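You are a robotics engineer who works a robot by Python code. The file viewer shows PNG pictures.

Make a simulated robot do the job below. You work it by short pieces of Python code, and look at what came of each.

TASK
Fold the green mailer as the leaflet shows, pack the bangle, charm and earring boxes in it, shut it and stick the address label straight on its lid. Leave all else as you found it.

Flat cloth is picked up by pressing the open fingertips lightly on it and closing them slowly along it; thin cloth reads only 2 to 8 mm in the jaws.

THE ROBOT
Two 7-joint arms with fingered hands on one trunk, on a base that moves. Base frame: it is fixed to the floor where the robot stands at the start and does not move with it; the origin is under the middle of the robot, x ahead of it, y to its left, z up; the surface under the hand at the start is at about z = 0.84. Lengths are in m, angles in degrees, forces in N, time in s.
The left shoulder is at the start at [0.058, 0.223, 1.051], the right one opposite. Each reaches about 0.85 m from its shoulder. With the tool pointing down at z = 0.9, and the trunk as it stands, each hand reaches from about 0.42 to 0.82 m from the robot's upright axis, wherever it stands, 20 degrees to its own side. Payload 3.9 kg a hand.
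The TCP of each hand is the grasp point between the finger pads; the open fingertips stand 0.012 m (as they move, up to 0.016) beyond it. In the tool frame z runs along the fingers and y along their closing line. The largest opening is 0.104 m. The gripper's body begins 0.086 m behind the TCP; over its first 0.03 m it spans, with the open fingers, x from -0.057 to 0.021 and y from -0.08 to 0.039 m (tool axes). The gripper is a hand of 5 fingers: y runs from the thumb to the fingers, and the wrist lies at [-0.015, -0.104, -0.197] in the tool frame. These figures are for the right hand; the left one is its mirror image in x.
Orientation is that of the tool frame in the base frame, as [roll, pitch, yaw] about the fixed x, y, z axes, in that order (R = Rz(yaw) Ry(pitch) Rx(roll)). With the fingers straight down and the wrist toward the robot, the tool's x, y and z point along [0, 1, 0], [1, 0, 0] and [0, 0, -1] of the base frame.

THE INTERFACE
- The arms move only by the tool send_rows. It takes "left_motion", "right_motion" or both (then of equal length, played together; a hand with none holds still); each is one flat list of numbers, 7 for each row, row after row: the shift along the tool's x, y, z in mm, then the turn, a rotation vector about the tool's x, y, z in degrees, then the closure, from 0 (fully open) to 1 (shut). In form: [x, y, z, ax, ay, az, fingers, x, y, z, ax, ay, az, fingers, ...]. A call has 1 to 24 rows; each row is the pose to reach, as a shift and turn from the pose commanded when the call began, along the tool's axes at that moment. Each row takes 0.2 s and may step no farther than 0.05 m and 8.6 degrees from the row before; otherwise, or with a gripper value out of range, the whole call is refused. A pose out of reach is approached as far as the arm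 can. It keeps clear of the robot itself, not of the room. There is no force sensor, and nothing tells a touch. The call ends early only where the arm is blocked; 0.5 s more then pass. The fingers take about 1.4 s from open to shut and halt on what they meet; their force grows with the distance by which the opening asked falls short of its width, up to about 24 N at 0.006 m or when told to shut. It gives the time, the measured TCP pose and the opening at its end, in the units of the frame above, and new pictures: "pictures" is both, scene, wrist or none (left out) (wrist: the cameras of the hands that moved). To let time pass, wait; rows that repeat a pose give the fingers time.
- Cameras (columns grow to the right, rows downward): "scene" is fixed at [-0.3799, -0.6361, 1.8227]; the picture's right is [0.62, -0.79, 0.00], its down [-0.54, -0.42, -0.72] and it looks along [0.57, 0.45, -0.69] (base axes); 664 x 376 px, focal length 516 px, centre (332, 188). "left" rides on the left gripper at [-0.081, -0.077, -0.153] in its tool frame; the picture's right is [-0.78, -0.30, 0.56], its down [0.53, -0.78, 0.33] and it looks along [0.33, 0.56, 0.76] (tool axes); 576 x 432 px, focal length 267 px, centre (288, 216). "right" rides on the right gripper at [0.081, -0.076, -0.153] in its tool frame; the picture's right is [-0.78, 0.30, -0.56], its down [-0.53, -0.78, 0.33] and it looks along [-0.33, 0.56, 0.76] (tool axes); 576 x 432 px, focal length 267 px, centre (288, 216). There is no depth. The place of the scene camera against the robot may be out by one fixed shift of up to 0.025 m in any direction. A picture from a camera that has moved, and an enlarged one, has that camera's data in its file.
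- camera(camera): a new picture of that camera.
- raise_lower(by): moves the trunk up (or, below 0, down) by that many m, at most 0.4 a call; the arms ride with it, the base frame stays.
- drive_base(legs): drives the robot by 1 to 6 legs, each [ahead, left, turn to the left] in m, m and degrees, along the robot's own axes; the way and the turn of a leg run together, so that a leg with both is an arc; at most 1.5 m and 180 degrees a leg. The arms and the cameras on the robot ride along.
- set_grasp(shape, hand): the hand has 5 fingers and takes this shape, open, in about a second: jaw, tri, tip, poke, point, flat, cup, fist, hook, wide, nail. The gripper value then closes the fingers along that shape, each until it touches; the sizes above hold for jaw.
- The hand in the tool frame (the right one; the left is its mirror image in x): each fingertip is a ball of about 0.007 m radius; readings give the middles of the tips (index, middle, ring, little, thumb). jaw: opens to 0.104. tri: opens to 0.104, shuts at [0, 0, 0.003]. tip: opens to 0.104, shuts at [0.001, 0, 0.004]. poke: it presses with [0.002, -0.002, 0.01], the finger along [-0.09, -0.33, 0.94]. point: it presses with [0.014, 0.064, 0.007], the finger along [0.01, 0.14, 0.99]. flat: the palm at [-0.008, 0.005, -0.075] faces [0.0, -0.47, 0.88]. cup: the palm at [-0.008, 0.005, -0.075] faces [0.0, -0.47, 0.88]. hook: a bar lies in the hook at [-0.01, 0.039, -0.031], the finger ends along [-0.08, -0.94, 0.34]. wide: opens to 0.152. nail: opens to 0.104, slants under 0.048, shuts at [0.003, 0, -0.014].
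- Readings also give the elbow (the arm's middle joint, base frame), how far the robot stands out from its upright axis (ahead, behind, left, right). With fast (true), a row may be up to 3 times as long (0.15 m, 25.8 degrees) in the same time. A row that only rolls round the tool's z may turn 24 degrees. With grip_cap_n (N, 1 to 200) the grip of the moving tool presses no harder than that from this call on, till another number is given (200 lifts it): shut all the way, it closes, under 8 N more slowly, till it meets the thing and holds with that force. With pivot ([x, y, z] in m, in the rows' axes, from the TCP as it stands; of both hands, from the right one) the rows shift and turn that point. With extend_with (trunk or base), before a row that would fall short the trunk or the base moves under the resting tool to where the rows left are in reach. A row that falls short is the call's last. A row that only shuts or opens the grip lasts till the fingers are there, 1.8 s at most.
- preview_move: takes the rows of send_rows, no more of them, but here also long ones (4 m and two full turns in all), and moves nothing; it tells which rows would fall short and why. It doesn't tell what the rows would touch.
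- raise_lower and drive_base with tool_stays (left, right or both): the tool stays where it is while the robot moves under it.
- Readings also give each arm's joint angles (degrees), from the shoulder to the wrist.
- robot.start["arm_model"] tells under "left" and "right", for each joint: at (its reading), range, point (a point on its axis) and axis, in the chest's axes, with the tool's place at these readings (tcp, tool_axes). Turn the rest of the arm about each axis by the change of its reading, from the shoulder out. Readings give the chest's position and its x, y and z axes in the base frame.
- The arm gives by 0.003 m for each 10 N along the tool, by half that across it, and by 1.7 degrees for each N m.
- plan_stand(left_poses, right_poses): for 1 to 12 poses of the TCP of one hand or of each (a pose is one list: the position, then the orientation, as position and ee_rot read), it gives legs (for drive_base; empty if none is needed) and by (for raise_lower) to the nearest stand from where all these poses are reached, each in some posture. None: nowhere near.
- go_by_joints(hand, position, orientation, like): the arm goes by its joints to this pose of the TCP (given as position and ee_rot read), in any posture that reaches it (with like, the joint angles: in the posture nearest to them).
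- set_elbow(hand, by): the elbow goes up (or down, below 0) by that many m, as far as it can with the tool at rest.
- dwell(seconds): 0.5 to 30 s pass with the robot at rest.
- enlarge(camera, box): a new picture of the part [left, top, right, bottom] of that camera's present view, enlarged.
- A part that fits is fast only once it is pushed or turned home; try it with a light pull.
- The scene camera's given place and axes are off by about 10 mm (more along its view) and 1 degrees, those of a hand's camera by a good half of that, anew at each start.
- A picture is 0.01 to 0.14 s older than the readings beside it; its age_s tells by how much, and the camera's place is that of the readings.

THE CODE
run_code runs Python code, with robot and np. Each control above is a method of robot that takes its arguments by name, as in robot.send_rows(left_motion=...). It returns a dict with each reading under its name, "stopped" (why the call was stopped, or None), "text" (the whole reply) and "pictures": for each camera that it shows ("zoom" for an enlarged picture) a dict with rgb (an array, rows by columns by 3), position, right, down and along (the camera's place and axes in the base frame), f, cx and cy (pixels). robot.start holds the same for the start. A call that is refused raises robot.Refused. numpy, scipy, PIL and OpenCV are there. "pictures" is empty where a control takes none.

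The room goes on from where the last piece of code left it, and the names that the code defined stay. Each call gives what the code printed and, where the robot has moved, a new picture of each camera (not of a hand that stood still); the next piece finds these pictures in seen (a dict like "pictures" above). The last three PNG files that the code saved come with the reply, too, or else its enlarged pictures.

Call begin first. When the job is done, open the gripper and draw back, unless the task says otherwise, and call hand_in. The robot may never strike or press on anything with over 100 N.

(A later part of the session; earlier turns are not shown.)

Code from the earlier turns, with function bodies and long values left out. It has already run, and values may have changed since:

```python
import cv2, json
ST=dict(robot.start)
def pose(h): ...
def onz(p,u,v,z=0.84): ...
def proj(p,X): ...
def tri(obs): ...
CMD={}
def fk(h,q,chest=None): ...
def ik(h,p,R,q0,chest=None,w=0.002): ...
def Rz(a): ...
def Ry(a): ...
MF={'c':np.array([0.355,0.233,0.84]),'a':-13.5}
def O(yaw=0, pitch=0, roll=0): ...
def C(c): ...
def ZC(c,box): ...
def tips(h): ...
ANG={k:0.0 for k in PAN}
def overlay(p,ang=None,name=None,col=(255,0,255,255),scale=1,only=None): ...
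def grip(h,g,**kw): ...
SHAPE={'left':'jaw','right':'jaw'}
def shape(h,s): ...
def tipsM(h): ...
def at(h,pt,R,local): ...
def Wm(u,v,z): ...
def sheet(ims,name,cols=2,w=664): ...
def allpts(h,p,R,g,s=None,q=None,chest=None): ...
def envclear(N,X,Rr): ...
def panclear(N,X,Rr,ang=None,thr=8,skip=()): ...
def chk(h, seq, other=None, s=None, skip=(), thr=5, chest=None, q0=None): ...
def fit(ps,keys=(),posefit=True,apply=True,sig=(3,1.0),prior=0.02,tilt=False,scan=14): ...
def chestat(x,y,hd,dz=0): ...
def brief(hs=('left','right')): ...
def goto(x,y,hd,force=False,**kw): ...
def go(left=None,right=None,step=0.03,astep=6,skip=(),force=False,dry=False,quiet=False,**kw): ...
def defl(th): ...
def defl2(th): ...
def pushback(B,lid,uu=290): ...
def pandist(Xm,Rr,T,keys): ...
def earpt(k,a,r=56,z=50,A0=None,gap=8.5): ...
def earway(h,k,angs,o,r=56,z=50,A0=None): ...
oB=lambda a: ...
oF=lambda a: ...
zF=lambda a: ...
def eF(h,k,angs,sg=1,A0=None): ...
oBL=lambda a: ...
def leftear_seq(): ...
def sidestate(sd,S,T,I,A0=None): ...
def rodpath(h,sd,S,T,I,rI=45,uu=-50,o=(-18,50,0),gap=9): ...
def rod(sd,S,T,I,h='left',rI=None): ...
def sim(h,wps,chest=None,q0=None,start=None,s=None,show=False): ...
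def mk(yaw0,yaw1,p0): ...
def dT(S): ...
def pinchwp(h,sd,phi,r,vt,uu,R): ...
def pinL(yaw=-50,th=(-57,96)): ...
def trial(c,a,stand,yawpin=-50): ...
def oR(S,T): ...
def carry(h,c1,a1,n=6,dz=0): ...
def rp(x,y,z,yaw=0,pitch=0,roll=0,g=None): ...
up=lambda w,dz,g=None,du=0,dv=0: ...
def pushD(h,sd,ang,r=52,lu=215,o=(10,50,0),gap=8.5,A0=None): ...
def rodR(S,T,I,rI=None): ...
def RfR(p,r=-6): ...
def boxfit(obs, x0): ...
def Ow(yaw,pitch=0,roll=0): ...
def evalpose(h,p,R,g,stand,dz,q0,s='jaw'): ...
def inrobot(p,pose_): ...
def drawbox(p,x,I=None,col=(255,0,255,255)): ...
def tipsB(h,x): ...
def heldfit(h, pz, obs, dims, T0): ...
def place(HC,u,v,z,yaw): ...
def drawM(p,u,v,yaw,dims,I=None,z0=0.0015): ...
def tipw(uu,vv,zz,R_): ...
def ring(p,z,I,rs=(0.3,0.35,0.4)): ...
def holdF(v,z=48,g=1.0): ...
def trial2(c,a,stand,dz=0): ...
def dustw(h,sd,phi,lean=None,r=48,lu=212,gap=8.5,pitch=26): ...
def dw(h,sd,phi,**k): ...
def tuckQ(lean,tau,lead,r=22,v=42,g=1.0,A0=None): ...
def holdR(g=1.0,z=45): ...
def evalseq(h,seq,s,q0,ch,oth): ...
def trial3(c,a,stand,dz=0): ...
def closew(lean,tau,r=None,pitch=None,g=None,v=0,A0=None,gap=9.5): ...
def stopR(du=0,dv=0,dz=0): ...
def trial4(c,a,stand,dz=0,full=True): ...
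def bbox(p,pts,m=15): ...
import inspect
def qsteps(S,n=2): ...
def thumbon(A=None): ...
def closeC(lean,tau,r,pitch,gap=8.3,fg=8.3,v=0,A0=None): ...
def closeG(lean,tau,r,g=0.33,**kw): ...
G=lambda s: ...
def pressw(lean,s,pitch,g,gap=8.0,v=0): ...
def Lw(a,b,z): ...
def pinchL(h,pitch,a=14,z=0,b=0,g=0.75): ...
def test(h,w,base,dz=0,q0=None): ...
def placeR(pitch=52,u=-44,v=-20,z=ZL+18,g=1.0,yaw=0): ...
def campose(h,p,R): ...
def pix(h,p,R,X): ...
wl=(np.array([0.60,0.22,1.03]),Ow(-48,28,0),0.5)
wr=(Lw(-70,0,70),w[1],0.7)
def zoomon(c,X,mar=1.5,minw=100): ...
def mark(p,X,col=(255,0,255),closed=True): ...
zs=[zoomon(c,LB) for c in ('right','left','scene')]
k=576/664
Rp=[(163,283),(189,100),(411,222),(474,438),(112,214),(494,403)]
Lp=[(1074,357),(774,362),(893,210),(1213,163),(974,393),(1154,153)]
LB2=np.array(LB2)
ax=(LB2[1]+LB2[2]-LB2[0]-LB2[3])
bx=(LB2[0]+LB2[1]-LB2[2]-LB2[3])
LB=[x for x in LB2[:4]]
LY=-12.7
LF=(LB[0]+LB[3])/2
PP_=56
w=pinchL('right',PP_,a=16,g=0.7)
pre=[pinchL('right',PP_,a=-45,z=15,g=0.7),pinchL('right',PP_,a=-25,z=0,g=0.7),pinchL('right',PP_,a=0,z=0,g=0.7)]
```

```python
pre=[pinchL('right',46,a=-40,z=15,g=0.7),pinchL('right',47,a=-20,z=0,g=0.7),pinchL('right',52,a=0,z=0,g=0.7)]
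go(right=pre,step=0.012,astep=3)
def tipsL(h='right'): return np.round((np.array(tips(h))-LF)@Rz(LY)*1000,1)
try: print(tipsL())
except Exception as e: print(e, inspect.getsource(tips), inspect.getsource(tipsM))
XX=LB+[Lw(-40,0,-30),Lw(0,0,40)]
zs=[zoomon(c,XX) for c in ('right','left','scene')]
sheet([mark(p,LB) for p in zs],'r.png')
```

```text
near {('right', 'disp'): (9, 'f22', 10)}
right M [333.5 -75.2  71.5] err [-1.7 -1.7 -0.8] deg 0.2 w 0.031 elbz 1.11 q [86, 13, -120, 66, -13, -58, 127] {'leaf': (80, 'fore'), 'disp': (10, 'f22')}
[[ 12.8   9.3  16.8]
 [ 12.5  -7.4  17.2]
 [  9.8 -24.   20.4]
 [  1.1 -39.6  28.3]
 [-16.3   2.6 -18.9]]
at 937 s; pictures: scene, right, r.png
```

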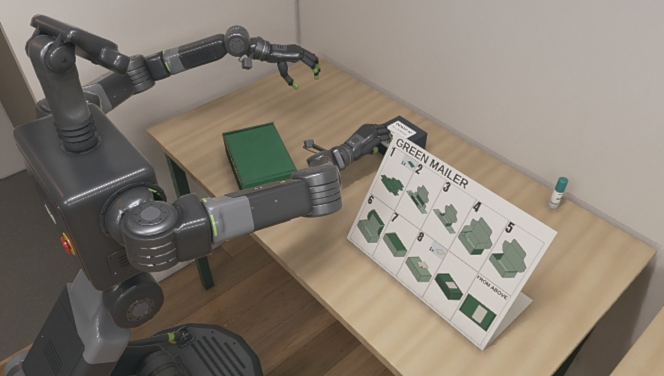

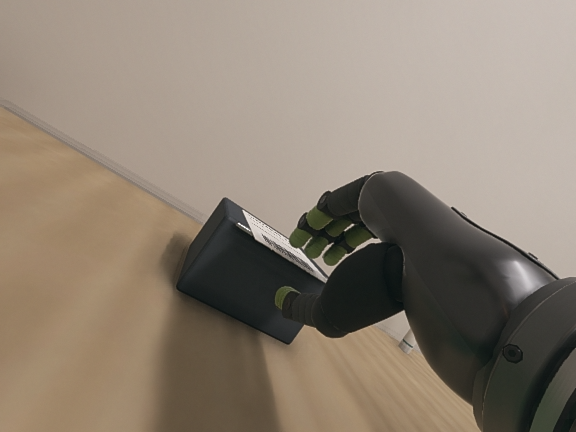

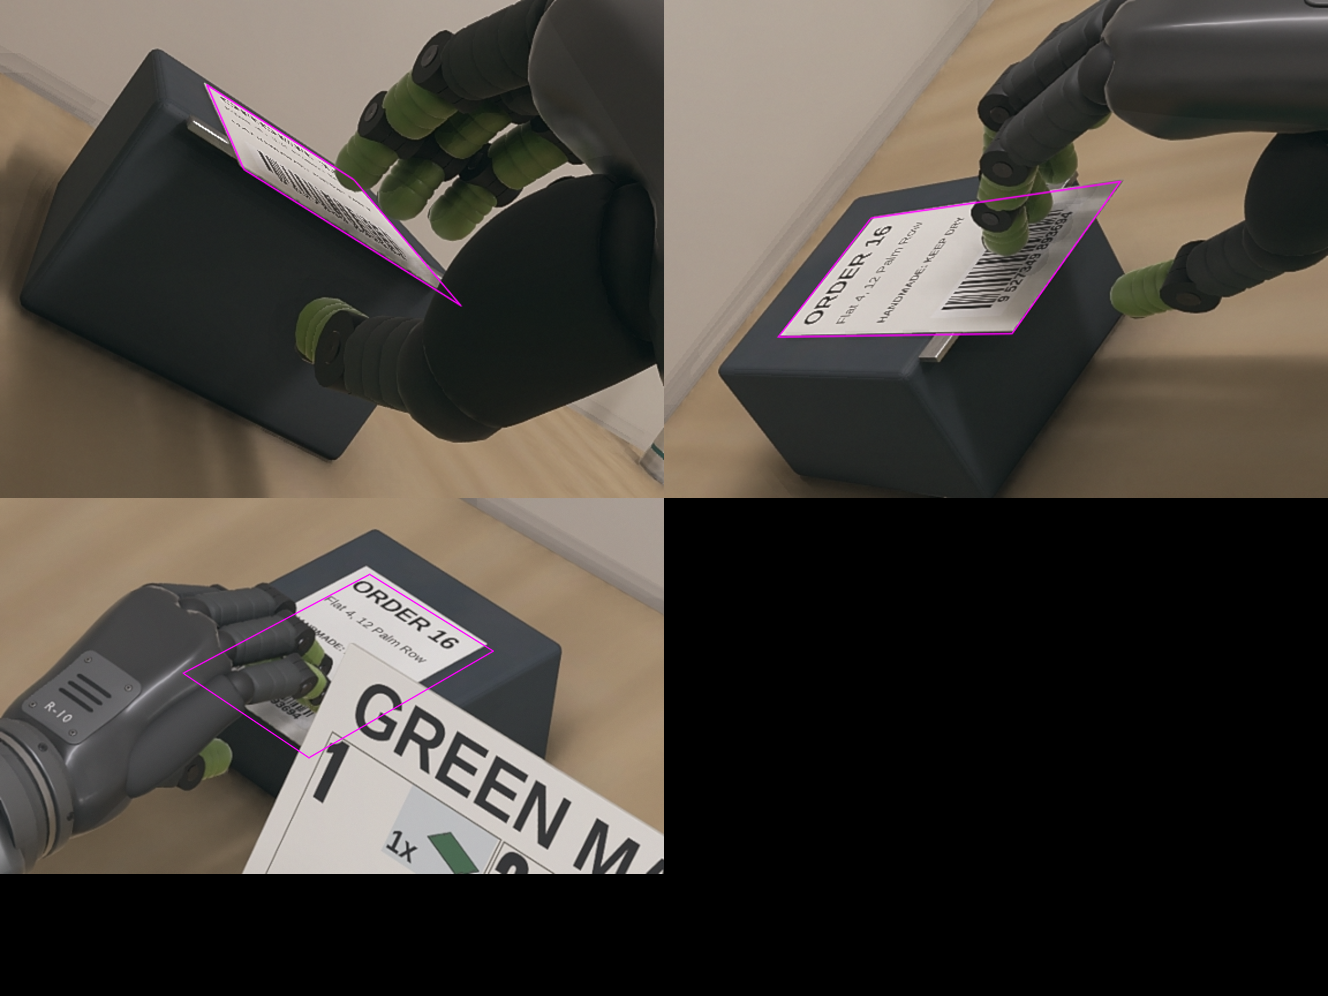

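```python
go(right=[pinchL('right',58,a=18,z=2,g=0.7)],step=0.006,astep=2,force=True,quiet=True)
print(tipsL())
grip('right',0.85,grip_cap_n=6); print(tipsL()); 
z0=zoomon('left',XX)
grip('right',1.0,grip_cap_n=6); print(tipsL()); brief(['right'])
zs=[zoomon(c,XX) for c in ('right','left','scene')]
sheet([z0['rgb']]+[p['rgb'] for p in zs],'r.png')
```

```text
[[ 28.9  10.3  20. ]
 [ 28.4  -6.4  20.3]
 [ 25.4 -23.   23.3]
 [ 15.8 -38.6  30.2]
 [  3.4   3.8 -18.4]]
[[ 23.1  10.   13.1]
 [ 22.9  -7.   12.2]
 [ 20.9 -22.2  16.2]
 [ 12.3 -39.   24.5]
 [  6.8   5.  -12. ]]
[[ 21.5  10.5   7.8]
 [ 21.3  -7.8   8.1]
 [ 17.2 -23.4   6.5]
 [  6.4 -38.   13.1]
 [ 12.6   3.1  -7.9]]
right M [351.2 -68.4  73. ] err [-1.  -0.6 -1. ] deg 0.1 w 0.0 elbz 1.09 q [82, 10, -118, 57, -22, -58, 132] {'leaf': (71, 'fore'), 'disp': (-2, 'f22')}
at 941 s; pictures: scene, right, r.png
```

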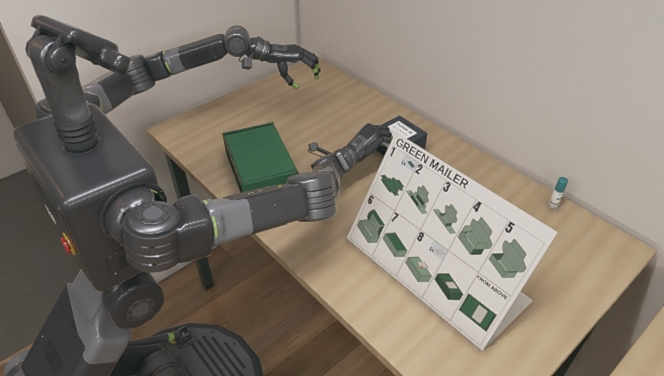

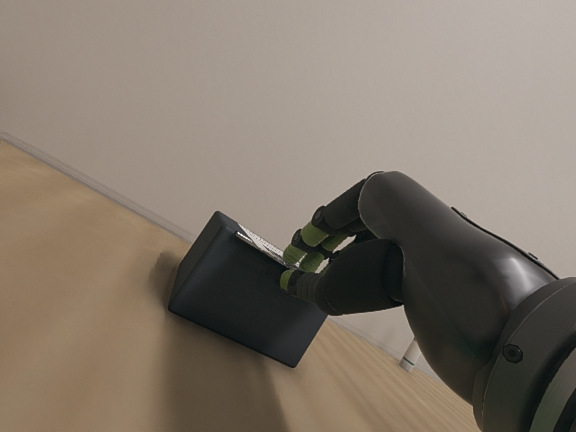

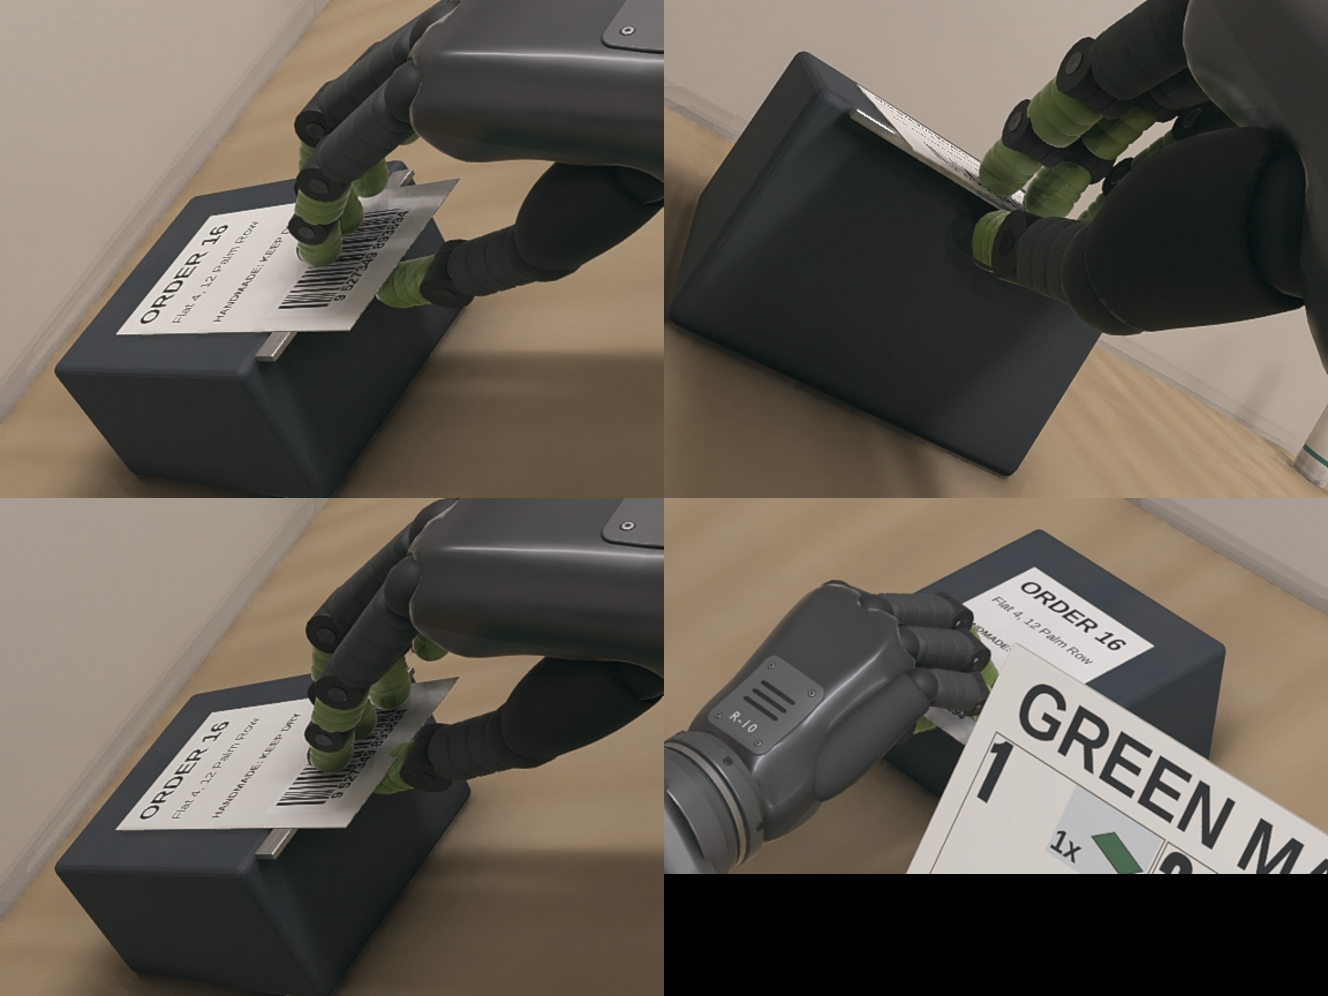

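```python
go(right=[pinchL('right',58,a=19,z=10,g=1.0)],step=0.003,astep=2,force=True,quiet=True)
print(tipsL()); brief(['right'])
zs=[zoomon(c,XX) for c in ('right','left','scene')]
sheet([p['rgb'] for p in zs],'r.png')
```

```text
BAD {('right', 'disp'): (-2, 'ix2', 0)}
[[ 21.5  11.   17.1]
 [ 21.4  -7.3  17.4]
 [ 16.3 -24.   16.3]
 [  6.3 -37.9  22.4]
 [ 13.6   4.    5.1]]
right M [351.1 -67.8  82.3] err [-2.  -0.4  0.3] deg 0.2 w 0.0 elbz 1.09 q [83, 11, -118, 58, -21, -58, 131] {'leaf': (72, 'fore'), 'disp': (4, 'f22')}
at 942 s; pictures: scene, right, r.png
```

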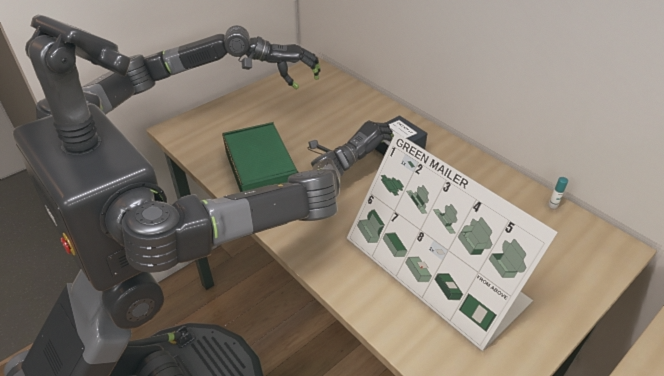

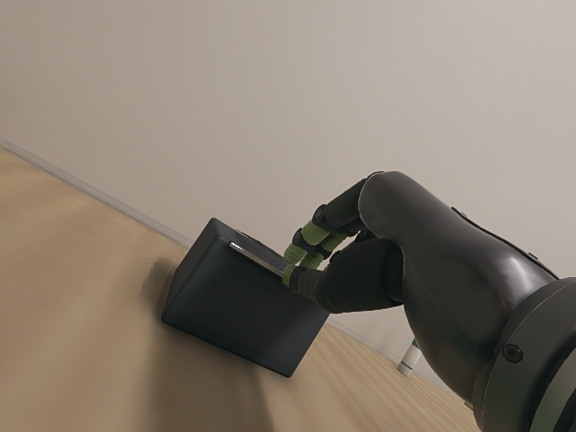

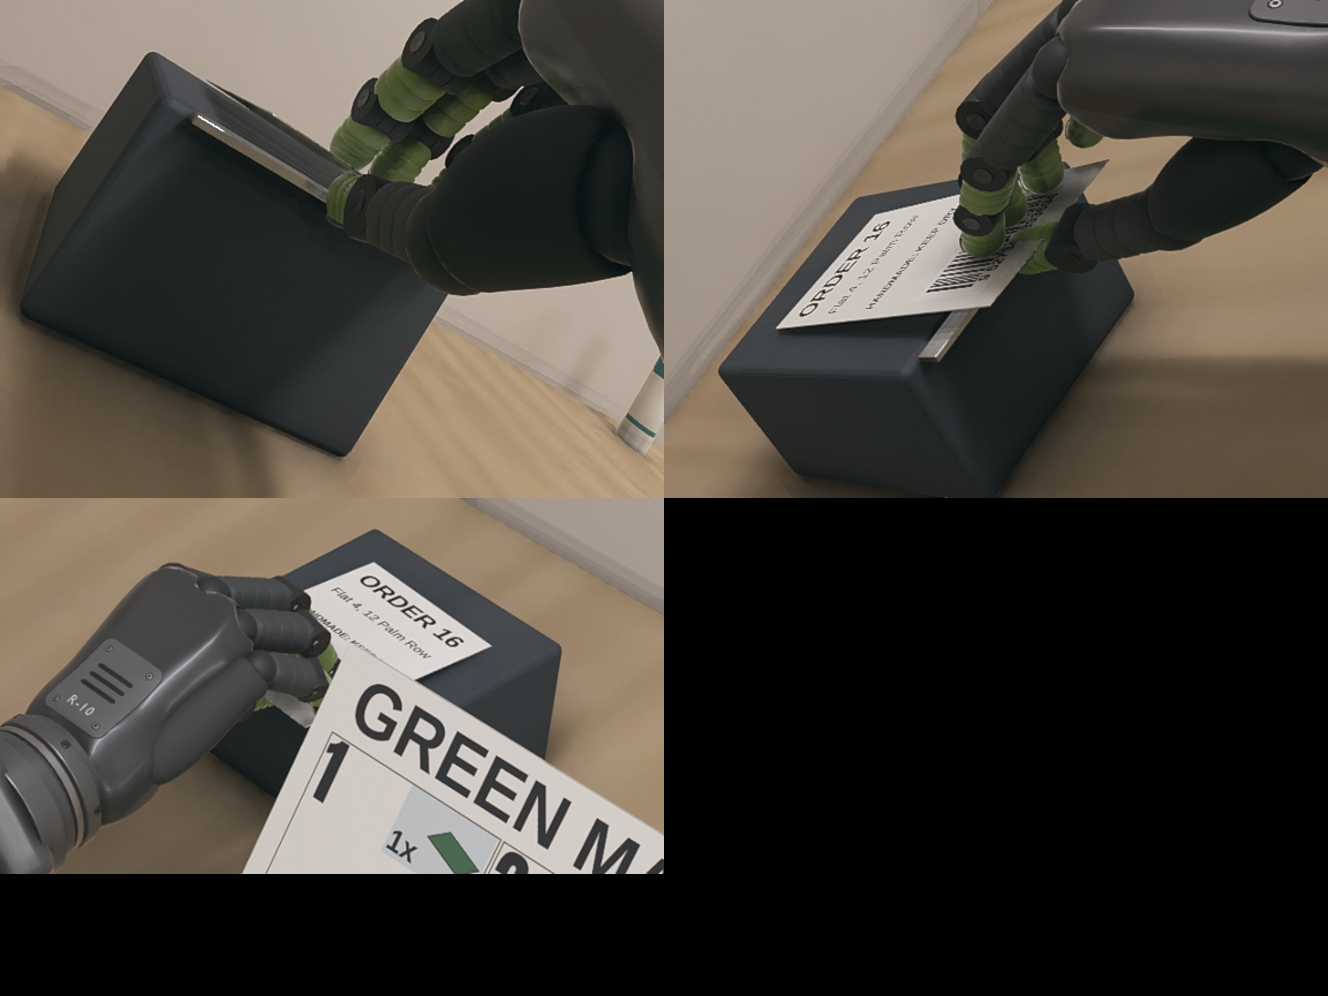

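```python
go(right=[pinchL('right',58,a=19,z=30,g=1.0)],step=0.004,astep=2,force=True,quiet=True)
print(tipsL()); brief(['right'])
XX=LB+[Lw(-20,0,-10),Lw(0,0,60)]
zs=[zoomon(c,XX) for c in ('right','left','scene')]
sheet([p['rgb'] for p in zs],'r.png')
```

```text
BAD {('right', 'disp'): (5, 'th2', 0)}
[[ 21.9   9.2  35.1]
 [ 23.2  -7.8  33.8]
 [ 18.  -23.9  33.9]
 [  8.3 -38.6  41.3]
 [ 15.2   3.7  25.1]]
right M [353.1 -67.9 101.3] err [ 0.  -0.4 -0.7] deg 0.2 w 0.0 elbz 1.10 q [85, 12, -117, 61, -20, -58, 128] {'leaf': (75, 'fore'), 'disp': (15, 'th2')}
at 943 s; pictures: scene, right, r.png
```

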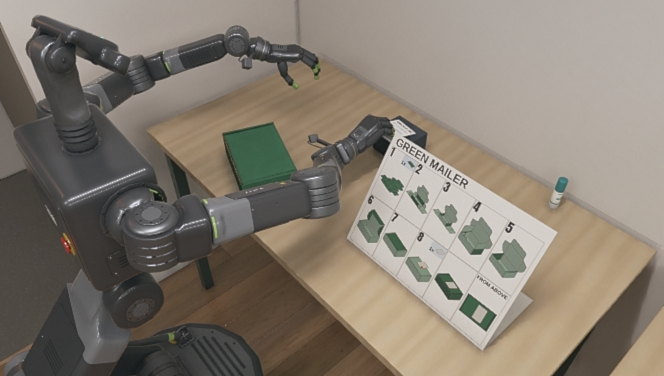

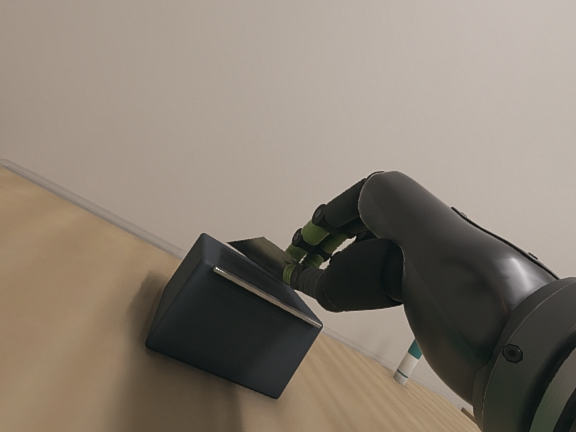

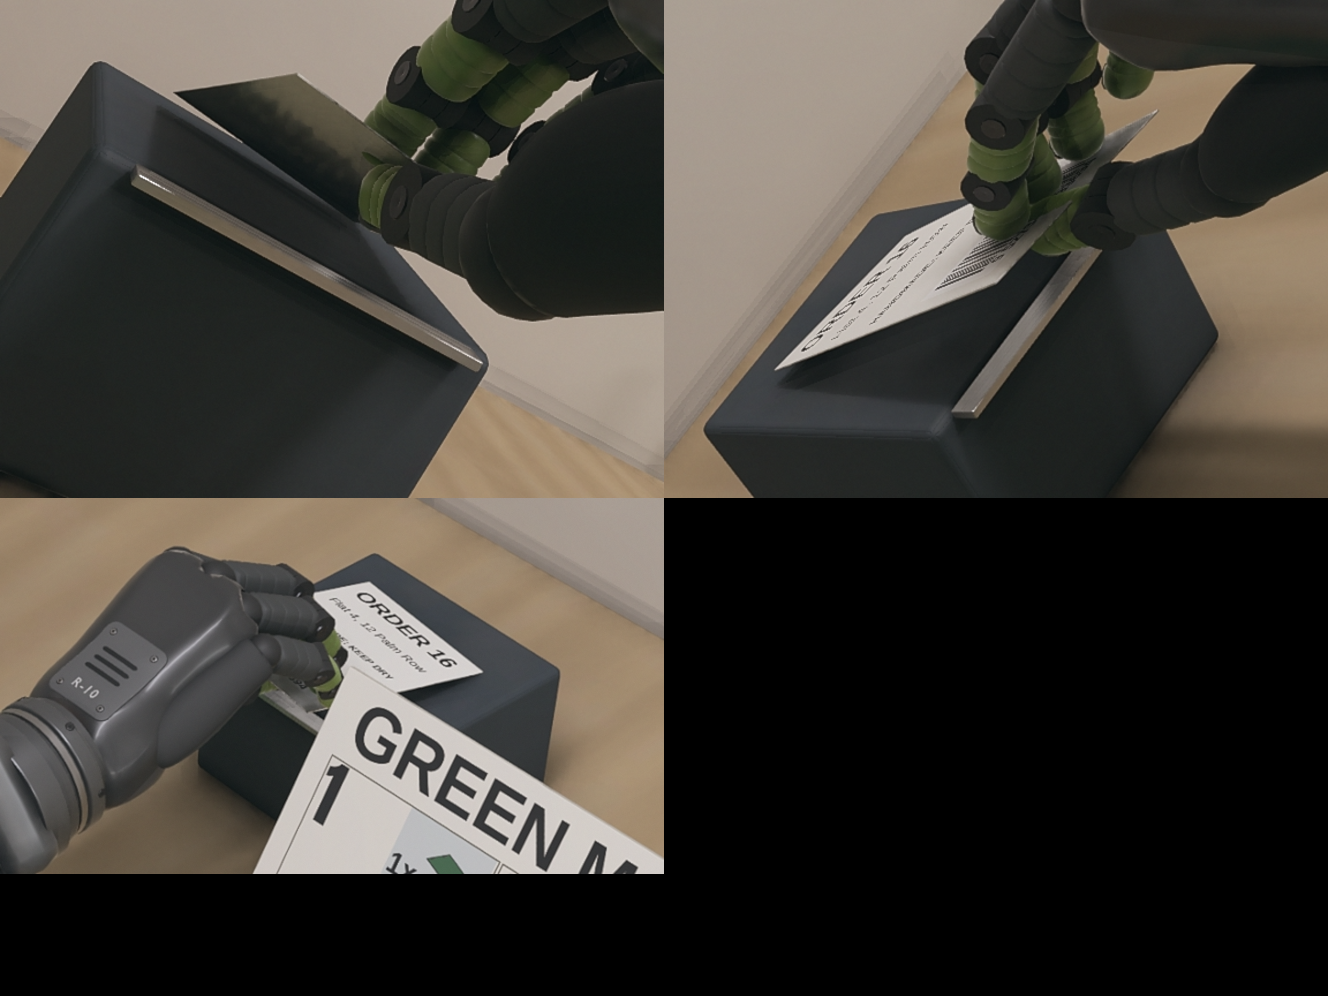

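```python
go(right=[pinchL('right',58,a=22,z=50,g=1.0),pinchL('right',58,a=24,z=80,g=1.0)],step=0.005,astep=2,quiet=True)
print(tipsL()); brief(['right'])
XX=[x+np.array([0,0,0.02]) for x in LB]+[Lw(-20,0,60),Lw(0,0,110)]
zs=[zoomon(c,XX) for c in ('right','left','scene')]
sheet([p['rgb'] for p in zs],'r.png')
```

```text
[[ 25.5   9.3  85.6]
 [ 25.2  -7.   84.4]
 [ 21.5 -23.8  84.5]
 [ 11.8 -38.5  91.9]
 [ 18.7   3.8  75.6]]
right M [356.4 -66.6 151.8] err [-1.3 -0.8 -0.2] deg 0.3 w 0.0 elbz 1.14 q [90, 14, -115, 65, -15, -57, 123] {'leaf': (86, 'fore'), 'disp': (63, 'th2')}
at 946 s; pictures: scene, right, r.png
```

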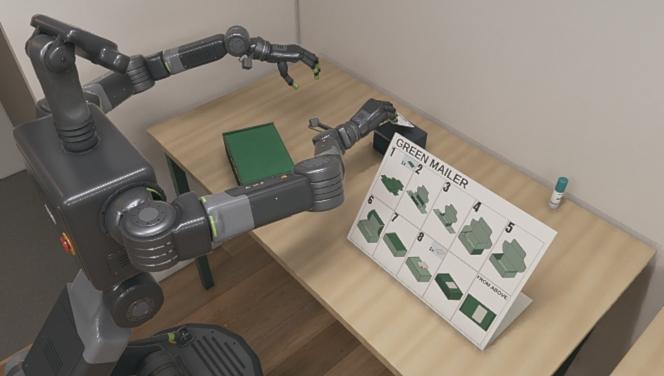

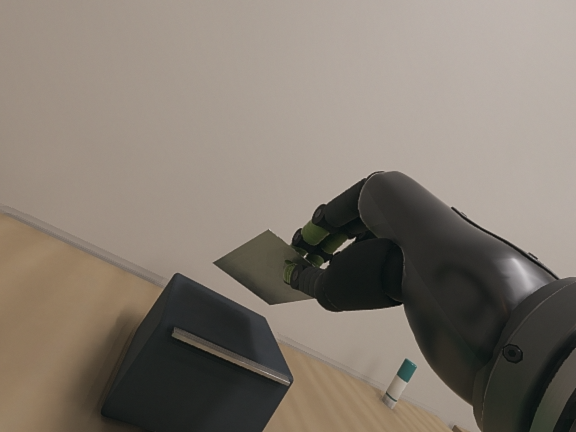

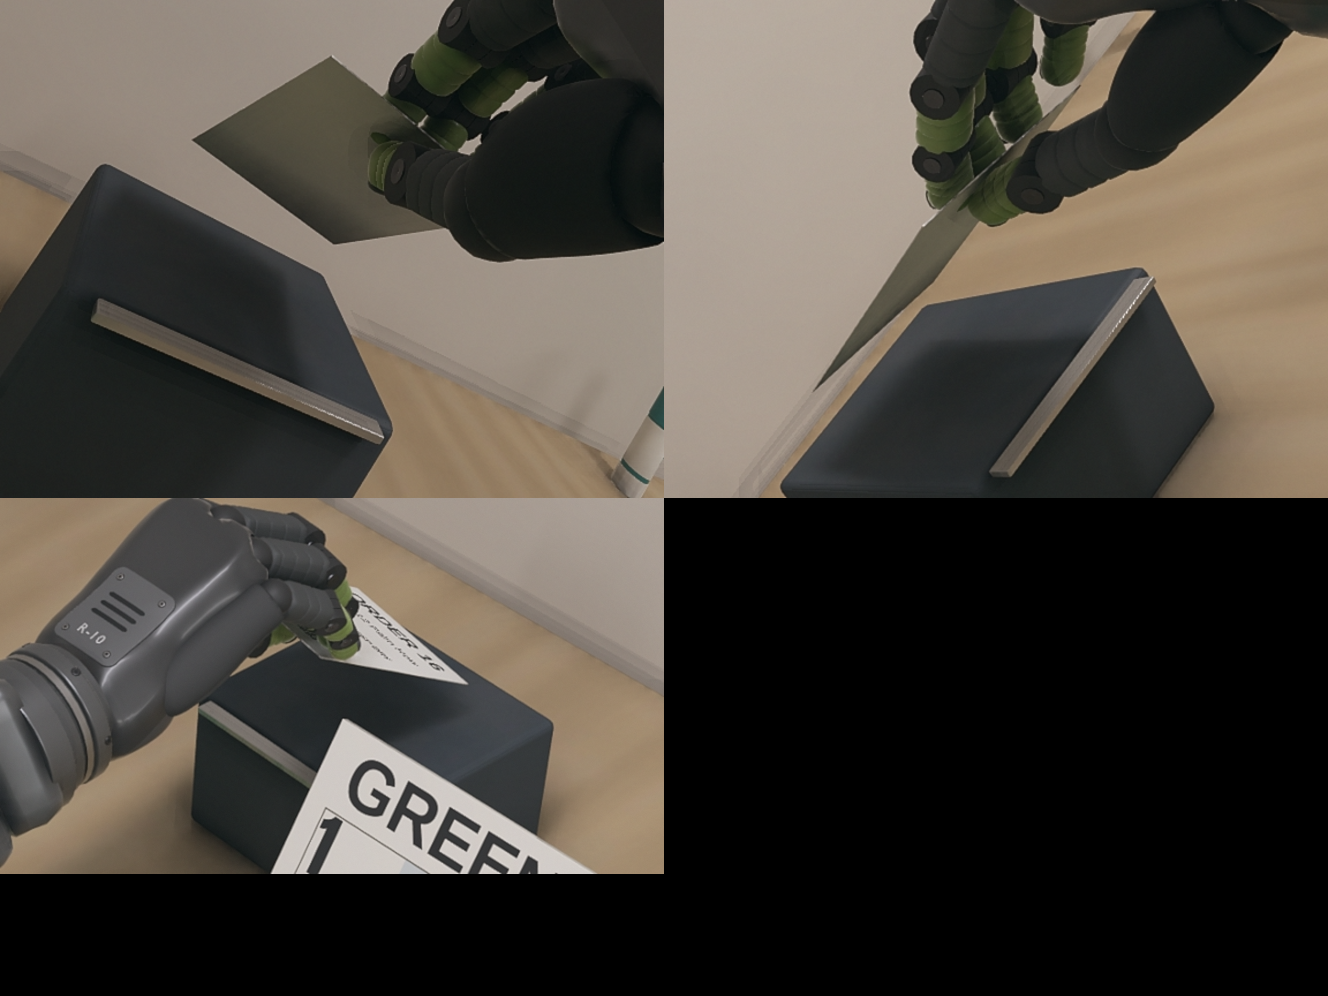

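```python
from scipy.optimize import least_squares
from scipy.spatial.transform import Rotation as Rot
LL,LWd=0.116,0.0772
LC=np.array([[-LL/2,LWd/2,0],[LL/2,LWd/2,0],[LL/2,-LWd/2,0],[-LL/2,-LWd/2,0]])  # FL,BL,BR,FR
def labfit(obs,c0,R0):
    f=lambda x:np.concatenate([(proj(p,c0+x[:3]+Rot.from_rotvec(x[3:]).as_matrix()@R0@LC[i])-[u,v])*np.linalg.norm(c0-p['position'])/p['f']*1000*w for p,i,u,v,w in obs])
    s=least_squares(f,np.zeros(6),x_scale=[.01]*3+[.1]*3); print('res mm',np.round(s.fun,1))
    return c0+s.x[:3],Rot.from_rotvec(s.x[3:]).as_matrix()@R0
obs=[(zs[0],0,331*k,57*k,1),(zs[0],1,193*k,140*k,1),(zs[0],2,333*k,243*k,1),(zs[1],0,256*k,229*k,.6),(zs[1],1,150*k,391*k,.6),(zs[1],3,416*k,86*k,.6)]
c,Rl=labfit(obs,Lw(60,0,55),Rz(LY)@Ry(30))
p,R=pose('right'); HL=(R.T@(c-p),R.T@Rl)
print(np.round(HL[0]*1000,1)); print(np.round(HL[1],3)); print(Rot.from_matrix(Rz(LY).T@Rl).as_euler('ZYX',degrees=True))
print('corners tool',np.round((HL[0]+LC@HL[1].T)*1000,1))
print('tips in label',np.round((np.array(tips('right'))-c)@Rl*1000,1))
sheet([mark(z,c+LC@Rl.T) for z in zs],'r.png')
```

```text
res mm [ 0.1 -0.1 -0.   0.1  0.7  0.3  0.3 -0.  -1.   1.  -0.   0.1]
[-3.2  0.9 45. ]
[[-0.011  0.991 -0.131]
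 [ 0.019  0.131  0.991]
 [ 1.     0.008 -0.021]]
[-0.637  31.1835  7.1336]
corners tool [[ 35.7   4.8 -12.7]
 [ 34.4   7.  103.3]
 [-42.1  -3.1 102.7]
 [-40.8  -5.3 -13.3]]
tips in label [[-42.    9.1   5.3]
 [-41.4  -7.2   6.2]
 [-44.5 -24.1   6.6]
 [-56.5 -38.7   9.9]
 [-42.5   2.1  -6. ]]
at 946 s; pictures: r.png
```

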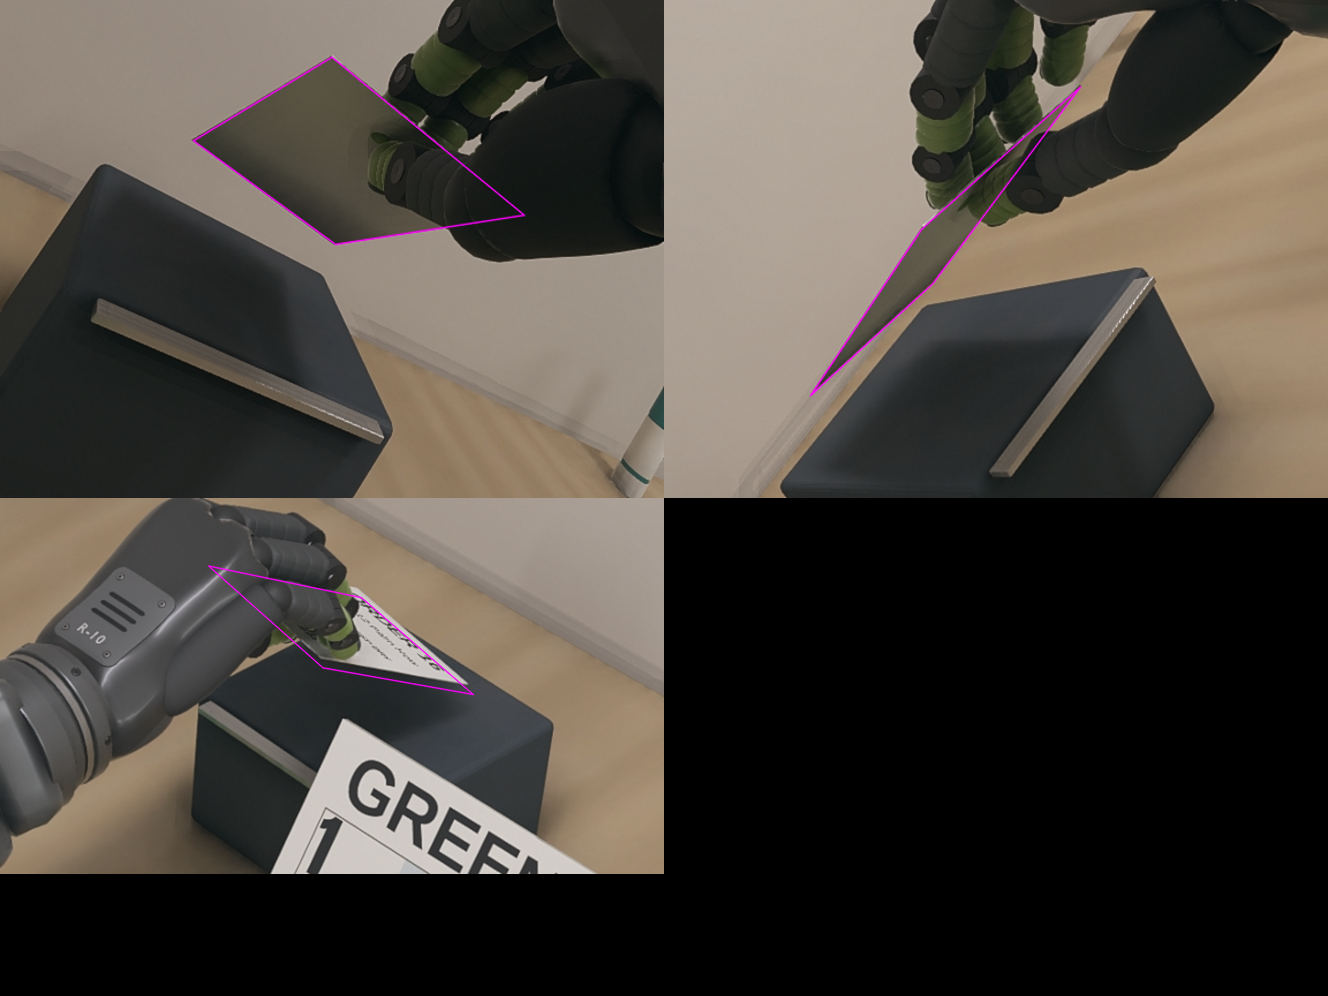

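```python
ZL=79.0
def labpose(tilt,h=0.0,du=0,dv=0,dyaw=0):
    # tool pose that puts the far edge of the held label at its goal, h mm above the lid
    Rl=Rz(MF['a']+dyaw)@Ry(tilt); far=Wm(58+du,-20.3+dv,ZL+h); c=far-Rl@np.array([LL/2,0,0])
    R=Rl@HL[1].T; return c-R@HL[0],R,1.0
def pinw(u=42,v=-20,h=0,yaw=-55,pitch=5,g=1.0):
    R=O(yaw,pitch,0); return at('left',(u,v,ZL+7.5+h),R,(2,4,4)),R,g
wR=labpose(28,3); wL=pinw(h=3)
qR=ST['right_joint angles']; qL=ST['left_joint angles']
def simbase(h,w,base,dz,n=12):
    x0,y0,h0=ST['robot x, y, heading']; q=np.array(ST[h+'_joint angles'],float); p0,R0=CMD[h]
    for t in np.linspace(0,1,n+1)[1:]:
        ch=chestat(x0+(base[0]-x0)*t,y0+(base[1]-y0)*t,h0+(base[2]-h0)*t,dz*t)
        R=Rot.from_rotvec(Rot.from_matrix(w[1]@R0.T).as_rotvec()*t).as_matrix()@R0
        q,e=ik(h,p0+(w[0]-p0)*t,R,q,ch)
    P=allpts(h,w[0],w[1],w[2],'jaw',q,ch)
    print(h,base,dz,'e %.0f'%e,np.round(q).astype(int).tolist(),{k:v for k,v in envclear(*P).items() if v[0]<110},'elb',np.round(fk(h,q,ch)[2][3],2)); return P
for base in ((-0.20,0.24,-12),(-0.23,0.30,-15),(-0.22,0.33,-22)):
    for dz in (0,-0.08):
        a=simbase('right',wR,base,dz); b=simbase('left',wL,base,dz)
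        dd=np.linalg.norm(a[1][:,None]-b[1],axis=-1)-a[2][:,None]-b[2]; i,j=np.unravel_index(dd.argmin(),dd.shape); print('   self',round(dd[i,j]*1000),a[0][i],b[0][j])
```

```text
right (-0.2, 0.24, -12) 0 e 0 [77, -7, -107, 88, -18, -115, 97] {} elb [0.1  0.01 1.06]
left (-0.2, 0.24, -12) 0 e 0 [77, 24, -67, 66, 96, -66, -41] {'table': (83, 'f22')} elb [0.19 0.51 1.08]
   self 20 ix0 cam
right (-0.2, 0.24, -12) -0.08 e 0 [79, -5, -95, 95, -21, -115, 83] {'table': (102, 'elbow')} elb [ 0.1 -0.   1. ]
left (-0.2, 0.24, -12) -0.08 e 0 [85, 24, -65, 65, 98, -72, -37] {'table': (83, 'f22')} elb [0.2  0.5  1.04]
   self 20 ix0 cam
right (-0.23, 0.3, -15) 0 e 0 [84, -3, -114, 88, -9, -108, 106] {} elb [0.06 0.03 1.1 ]
left (-0.23, 0.3, -15) 0 e 0 [80, 15, -66, 50, 96, -66, -45] {'table': (83, 'f22')} elb [0.18 0.49 1.09]
   self 20 ix0 cam
right (-0.23, 0.3, -15) -0.08 e 0 [94, -1, -109, 95, -2, -109, 102] {} elb [0.06 0.02 1.08]
left (-0.23, 0.3, -15) -0.08 e 0 [87, 15, -65, 50, 97, -72, -41] {'table': (83, 'f22')} elb [0.18 0.49 1.06]
   self 20 ix0 cam
right (-0.22, 0.33, -22) 0 e 0 [84, -5, -114, 89, -11, -103, 106] {} elb [0.04 0.04 1.1 ]
left (-0.22, 0.33, -22) 0 e 0 [78, 25, -67, 61, 93, -63, -36] {'table': (83, 'f22')} elb [0.21 0.53 1.09]
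   self 20 ix0 cam
right (-0.22, 0.33, -22) -0.08 e 0 [94, -3, -109, 95, -3, -104, 102] {} elb [0.04 0.03 1.08]
left (-0.22, 0.33, -22) -0.08 e 0 [85, 24, -65, 61, 95, -69, -33] {'table': (83, 'f22')} elb [0.22 0.52 1.05]
   self 20 ix0 cam
at 946 s; pictures: none, as the robot has not moved
```

```python
def pinw(u=42,v=-20,h=0,yaw=-60,pitch=5,g=0.0):
    R=O(yaw,pitch,0); return at('left',(u,v,ZL+7+h),R,(-14,63.5,0)),R,g
wL=pinw(h=3)
for base in ((-0.23,0.32,-18),(-0.25,0.36,-20),(-0.26,0.40,-24)):
    a=simbase('right',wR,base,0); SHAPE['left']='point'
    ch=chestat(*base,0); q,e=ik('left',wL[0],wL[1],[78,25,-67,61,93,-63,-36],ch); b=allpts('left',*wL,'point',q,ch); SHAPE['left']='jaw'
    print('left',round(e),np.round(q),{k:v for k,v in envclear(*b).items() if v[0]<110},panclear(*b,thr=15))
    test('right',wR,base,q0=[47,-2,-67,84,-49,-92,77])
    dd=np.linalg.norm(a[1][:,None]-b[1],axis=-1)-a[2][:,None]-b[2]; i,j=np.unravel_index(dd.argmin(),dd.shape); print('   self',round(dd[i,j]*1000),a[0][i],b[0][j])
for X in (Wm(58,18,79),Wm(58,-58,79),Wm(-58,18,92),Wm(-58,-58,92),Wm(77,-110,79),Wm(-73,-110,79),Wm(77,110,79),Wm(-73,110,79)): print(pix('left',wL[0],wL[1],X),end=' ')
```

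```text
right (-0.23, 0.32, -18) 0 e 0 [85, -3, -114, 88, -10, -105, 106] {} elb [0.05 0.03 1.11]
left 0 [ 78.  22. -63.  48.  99. -70. -56.] {'table': (83, 'ix2')} {'lid': ('ix2', 1, 'out')}
right (-0.23, 0.32, -18) 0 e 0 [50, 0, -74, 88, -52, -85, 74] ('lid', ('th2', 35, 'out')) {} elb [-0.04  0.05  0.94]
   self 39 ix2 th2
right (-0.25, 0.36, -20) 0 e 0 [86, 0, -115, 86, -10, -98, 108] {} elb [0.01 0.05 1.11]
left 0 [ 81.  14. -63.  33.  99. -71. -61.] {'table': (83, 'ix2')} {'lid': ('ix2', 1, 'out')}
right (-0.25, 0.36, -20) 0 e 0 [51, 2, -72, 86, -49, -79, 76] ('lid', ('th2', 35, 'out')) {} elb [-0.06  0.06  0.95]
   self 39 ix2 th2
right (-0.26, 0.4, -24) 0 e 0 [86, 0, -115, 83, -12, -91, 110] {} elb [-0.02  0.07  1.11]
left 0 [ 83.  12. -62.  26.  99. -70. -63.] {'table': (83, 'ix2')} {'lid': ('ix2', 1, 'out')}
right (-0.26, 0.4, -24) 0 e 0 [53, 2, -72, 83, -48, -73, 78] ('lid', ('th2', 35, 'out')) {} elb [-0.09  0.09  0.95]
   self 39 ix2 th2
(array([261., 236.]), 0.22) (array([278., 159.]), 0.25) (array([407., 219.]), 0.15) (array([408., 109.]), 0.2) (array([273., 121.]), 0.3) (array([436.,  59.]), 0.24) (array([215., 355.]), 0.23) (array([455., 440.]), 0.15)
at 946 s; pictures: none, as the robot has not moved
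```

```python
B2=(-0.24,0.35,-20)
def frombase(w,base):
    x0,y0,h0=ST['robot x, y, heading']; R=Rz(h0-base[2])
    return (np.array([x0,y0,0])+R@(w[0]-[base[0],base[1],0]),R@w[1],w[2])
wRh=frombase(labpose(28,110),B2); wLh=frombase(pinw(u=20,v=40,h=200,yaw=-45,pitch=10),B2); wLh=(wLh[0],wLh[1],0.5)
p,R=CMD['right']; mid=(p+np.array([-0.03,0.01,0.06]),R,1.0)
print(np.round(wRh[0],3),np.round(wLh[0],3))
sim('right',[mid,wRh]); qq=sim('left',[wLh])
print(np.round(fk('left',qq)[2][3],3))
print(go(left=[wLh],dry=True), go(left=[wLh,wLh],right=[mid,wRh],dry=True))
```

```text
[0.491 0.13  1.08 ] [0.552 0.225 1.118]
err 0 margin 14 j6min 60 dq 7 {'leaf': 101, 'disp': 95} [94, 3, -104, 95, -6, -101, 96]
err 0 margin 40 j6min 48 dq 9 {} [92, 34, -59, 64, 97, -75, -28]
[0.288 0.511 1.165]
True True
at 946 s; pictures: none, as the robot has not moved
```

```python
go(left=[wLh],quiet=True)
go(right=[mid,wRh],step=0.012,astep=2)
goto(-0.18,0.25,-20); goto(*B2); brief()
print(tipsM('right'))
def labnow():
    p,R=pose('right'); return p+R@HL[0],R@HL[1]
def labcorn(): c,Rl=labnow(); return c+LC@Rl.T
zs=[zoomon(c,labcorn()) for c in ('right','left','scene')]
sheet([mark(p,labcorn()) for p in zs],'r.png')
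```

```text
right M [141.8   0.4 237.1] err [-0.1  1.3  0. ] deg 0.1 w 0.0 elbz 1.19 q [100, 1, -110, 96, 1, -101, 103] {}
base [-0.1756, 0.245, -20.0] None
base [-0.2424, 0.358, -20.3] None
left M [-19.2  94.8 273.1] err [0. 0. 0.] deg 0.0 w 0.0516 elbz 1.17 q [92, 34, -59, 64, 97, -75, -28] {'wall': (77, 'elbow')}
right M [-38.6 -15.2 236.4] err [0. 0. 0.] deg 0.0 w 0.0 elbz 1.19 q [100, 1, -110, 96, 1, -101, 103] {}
[[-33.2  -8.8 239.9]
 [-32.4 -25.1 240.5]
 [-34.9 -42.  242.3]
 [-44.  -56.5 250.9]
 [-39.1 -15.8 230.3]]
at 956 s; pictures: scene, right, left, r.png
```

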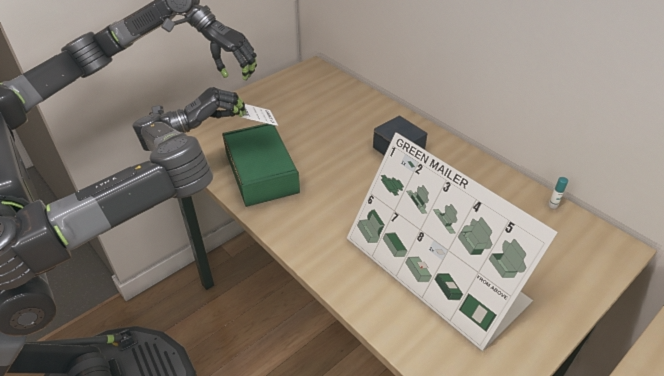

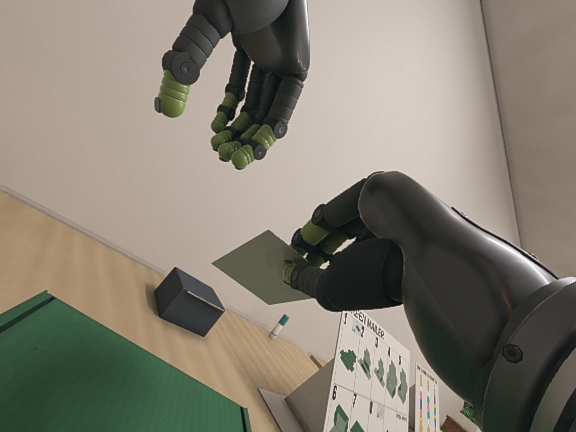

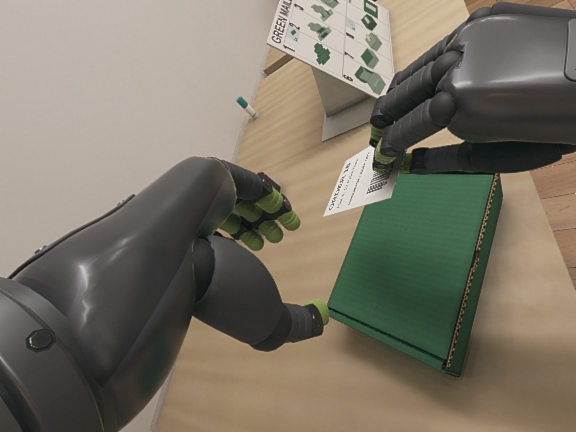

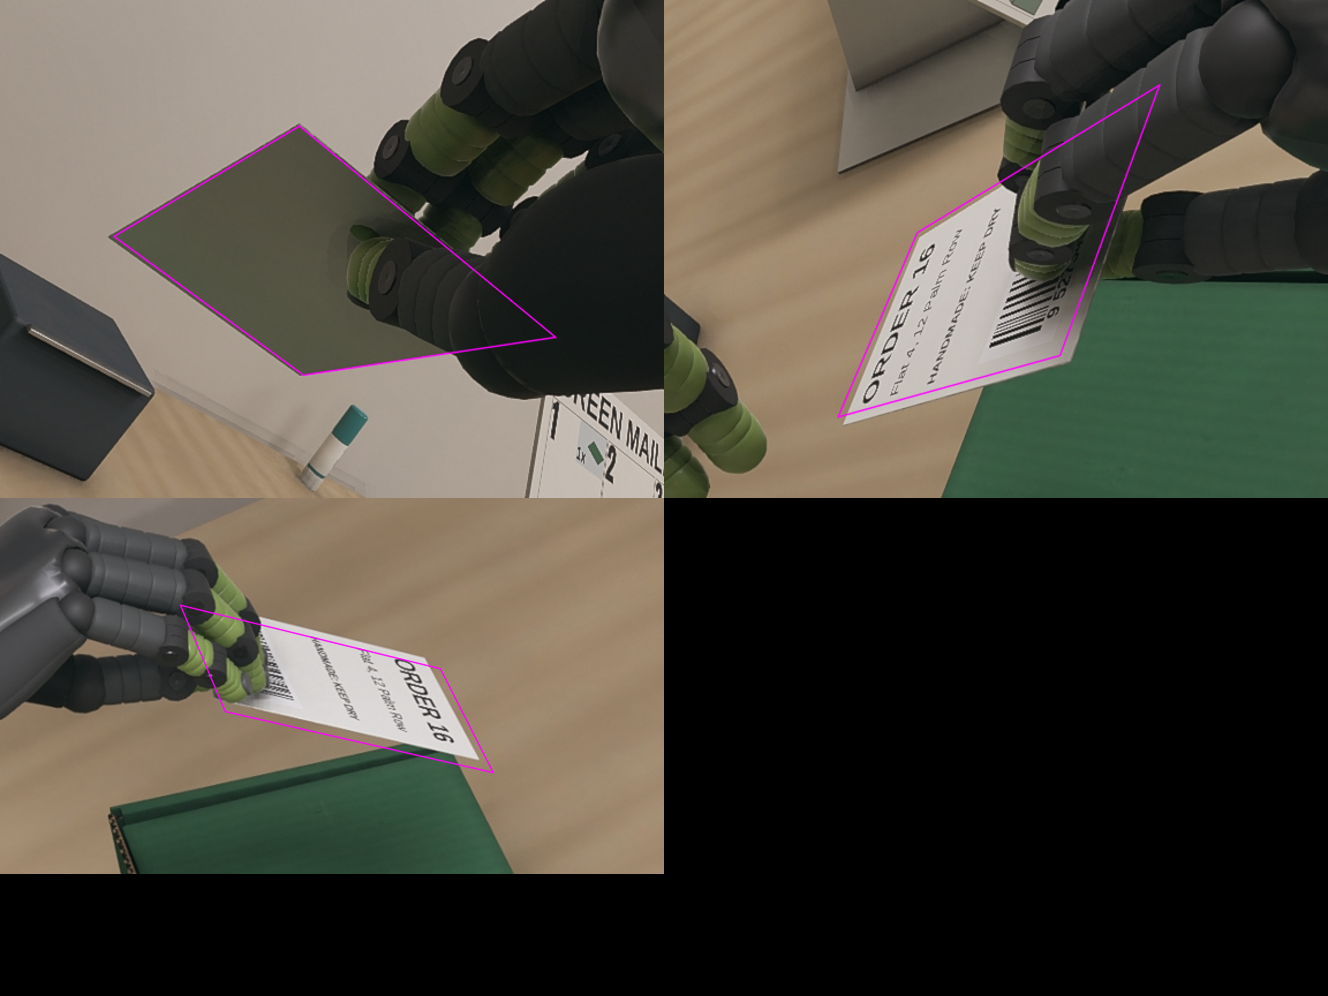

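```python
shape('left','point')
go(right=[labpose(28,30)],step=0.012,astep=2)
go(left=[pinw(u=42,v=45,h=80)])
BXc=[Wm(u,v,79) for u in (-80,80) for v in (-124,124)]
zs=[zoomon('scene',BXc+list(labcorn()),1.15),C('left'),C('right')]
fit(zs,[]) 
sheet([overlay(p) for p in zs],'t.png'); print(MF)
sheet([p['rgb'] for p in zs],'r.png')
```

```text
right M [-31.5 -20.1 156.2] err [ 1.6 -2.5 -0.9] deg 0.3 w 0.0 elbz 1.14 q [91, 0, -116, 90, -6, -100, 108] {}
left M [ 23.6 108.1 163.3] err [1.1 1.3 2.8] deg 0.3 w 0.0962 elbz 1.15 q [90, 17, -58, 27, 99, -82, -64] {}
fit du -1.4 dv 1.0 dyaw 0.05 {}  cost 1355
{'c': array([0.3696, 0.2063, 0.8432]), 'a': np.float64(-31.509750112962294)}
at 962 s; pictures: scene, right, left, t.png, r.png
```

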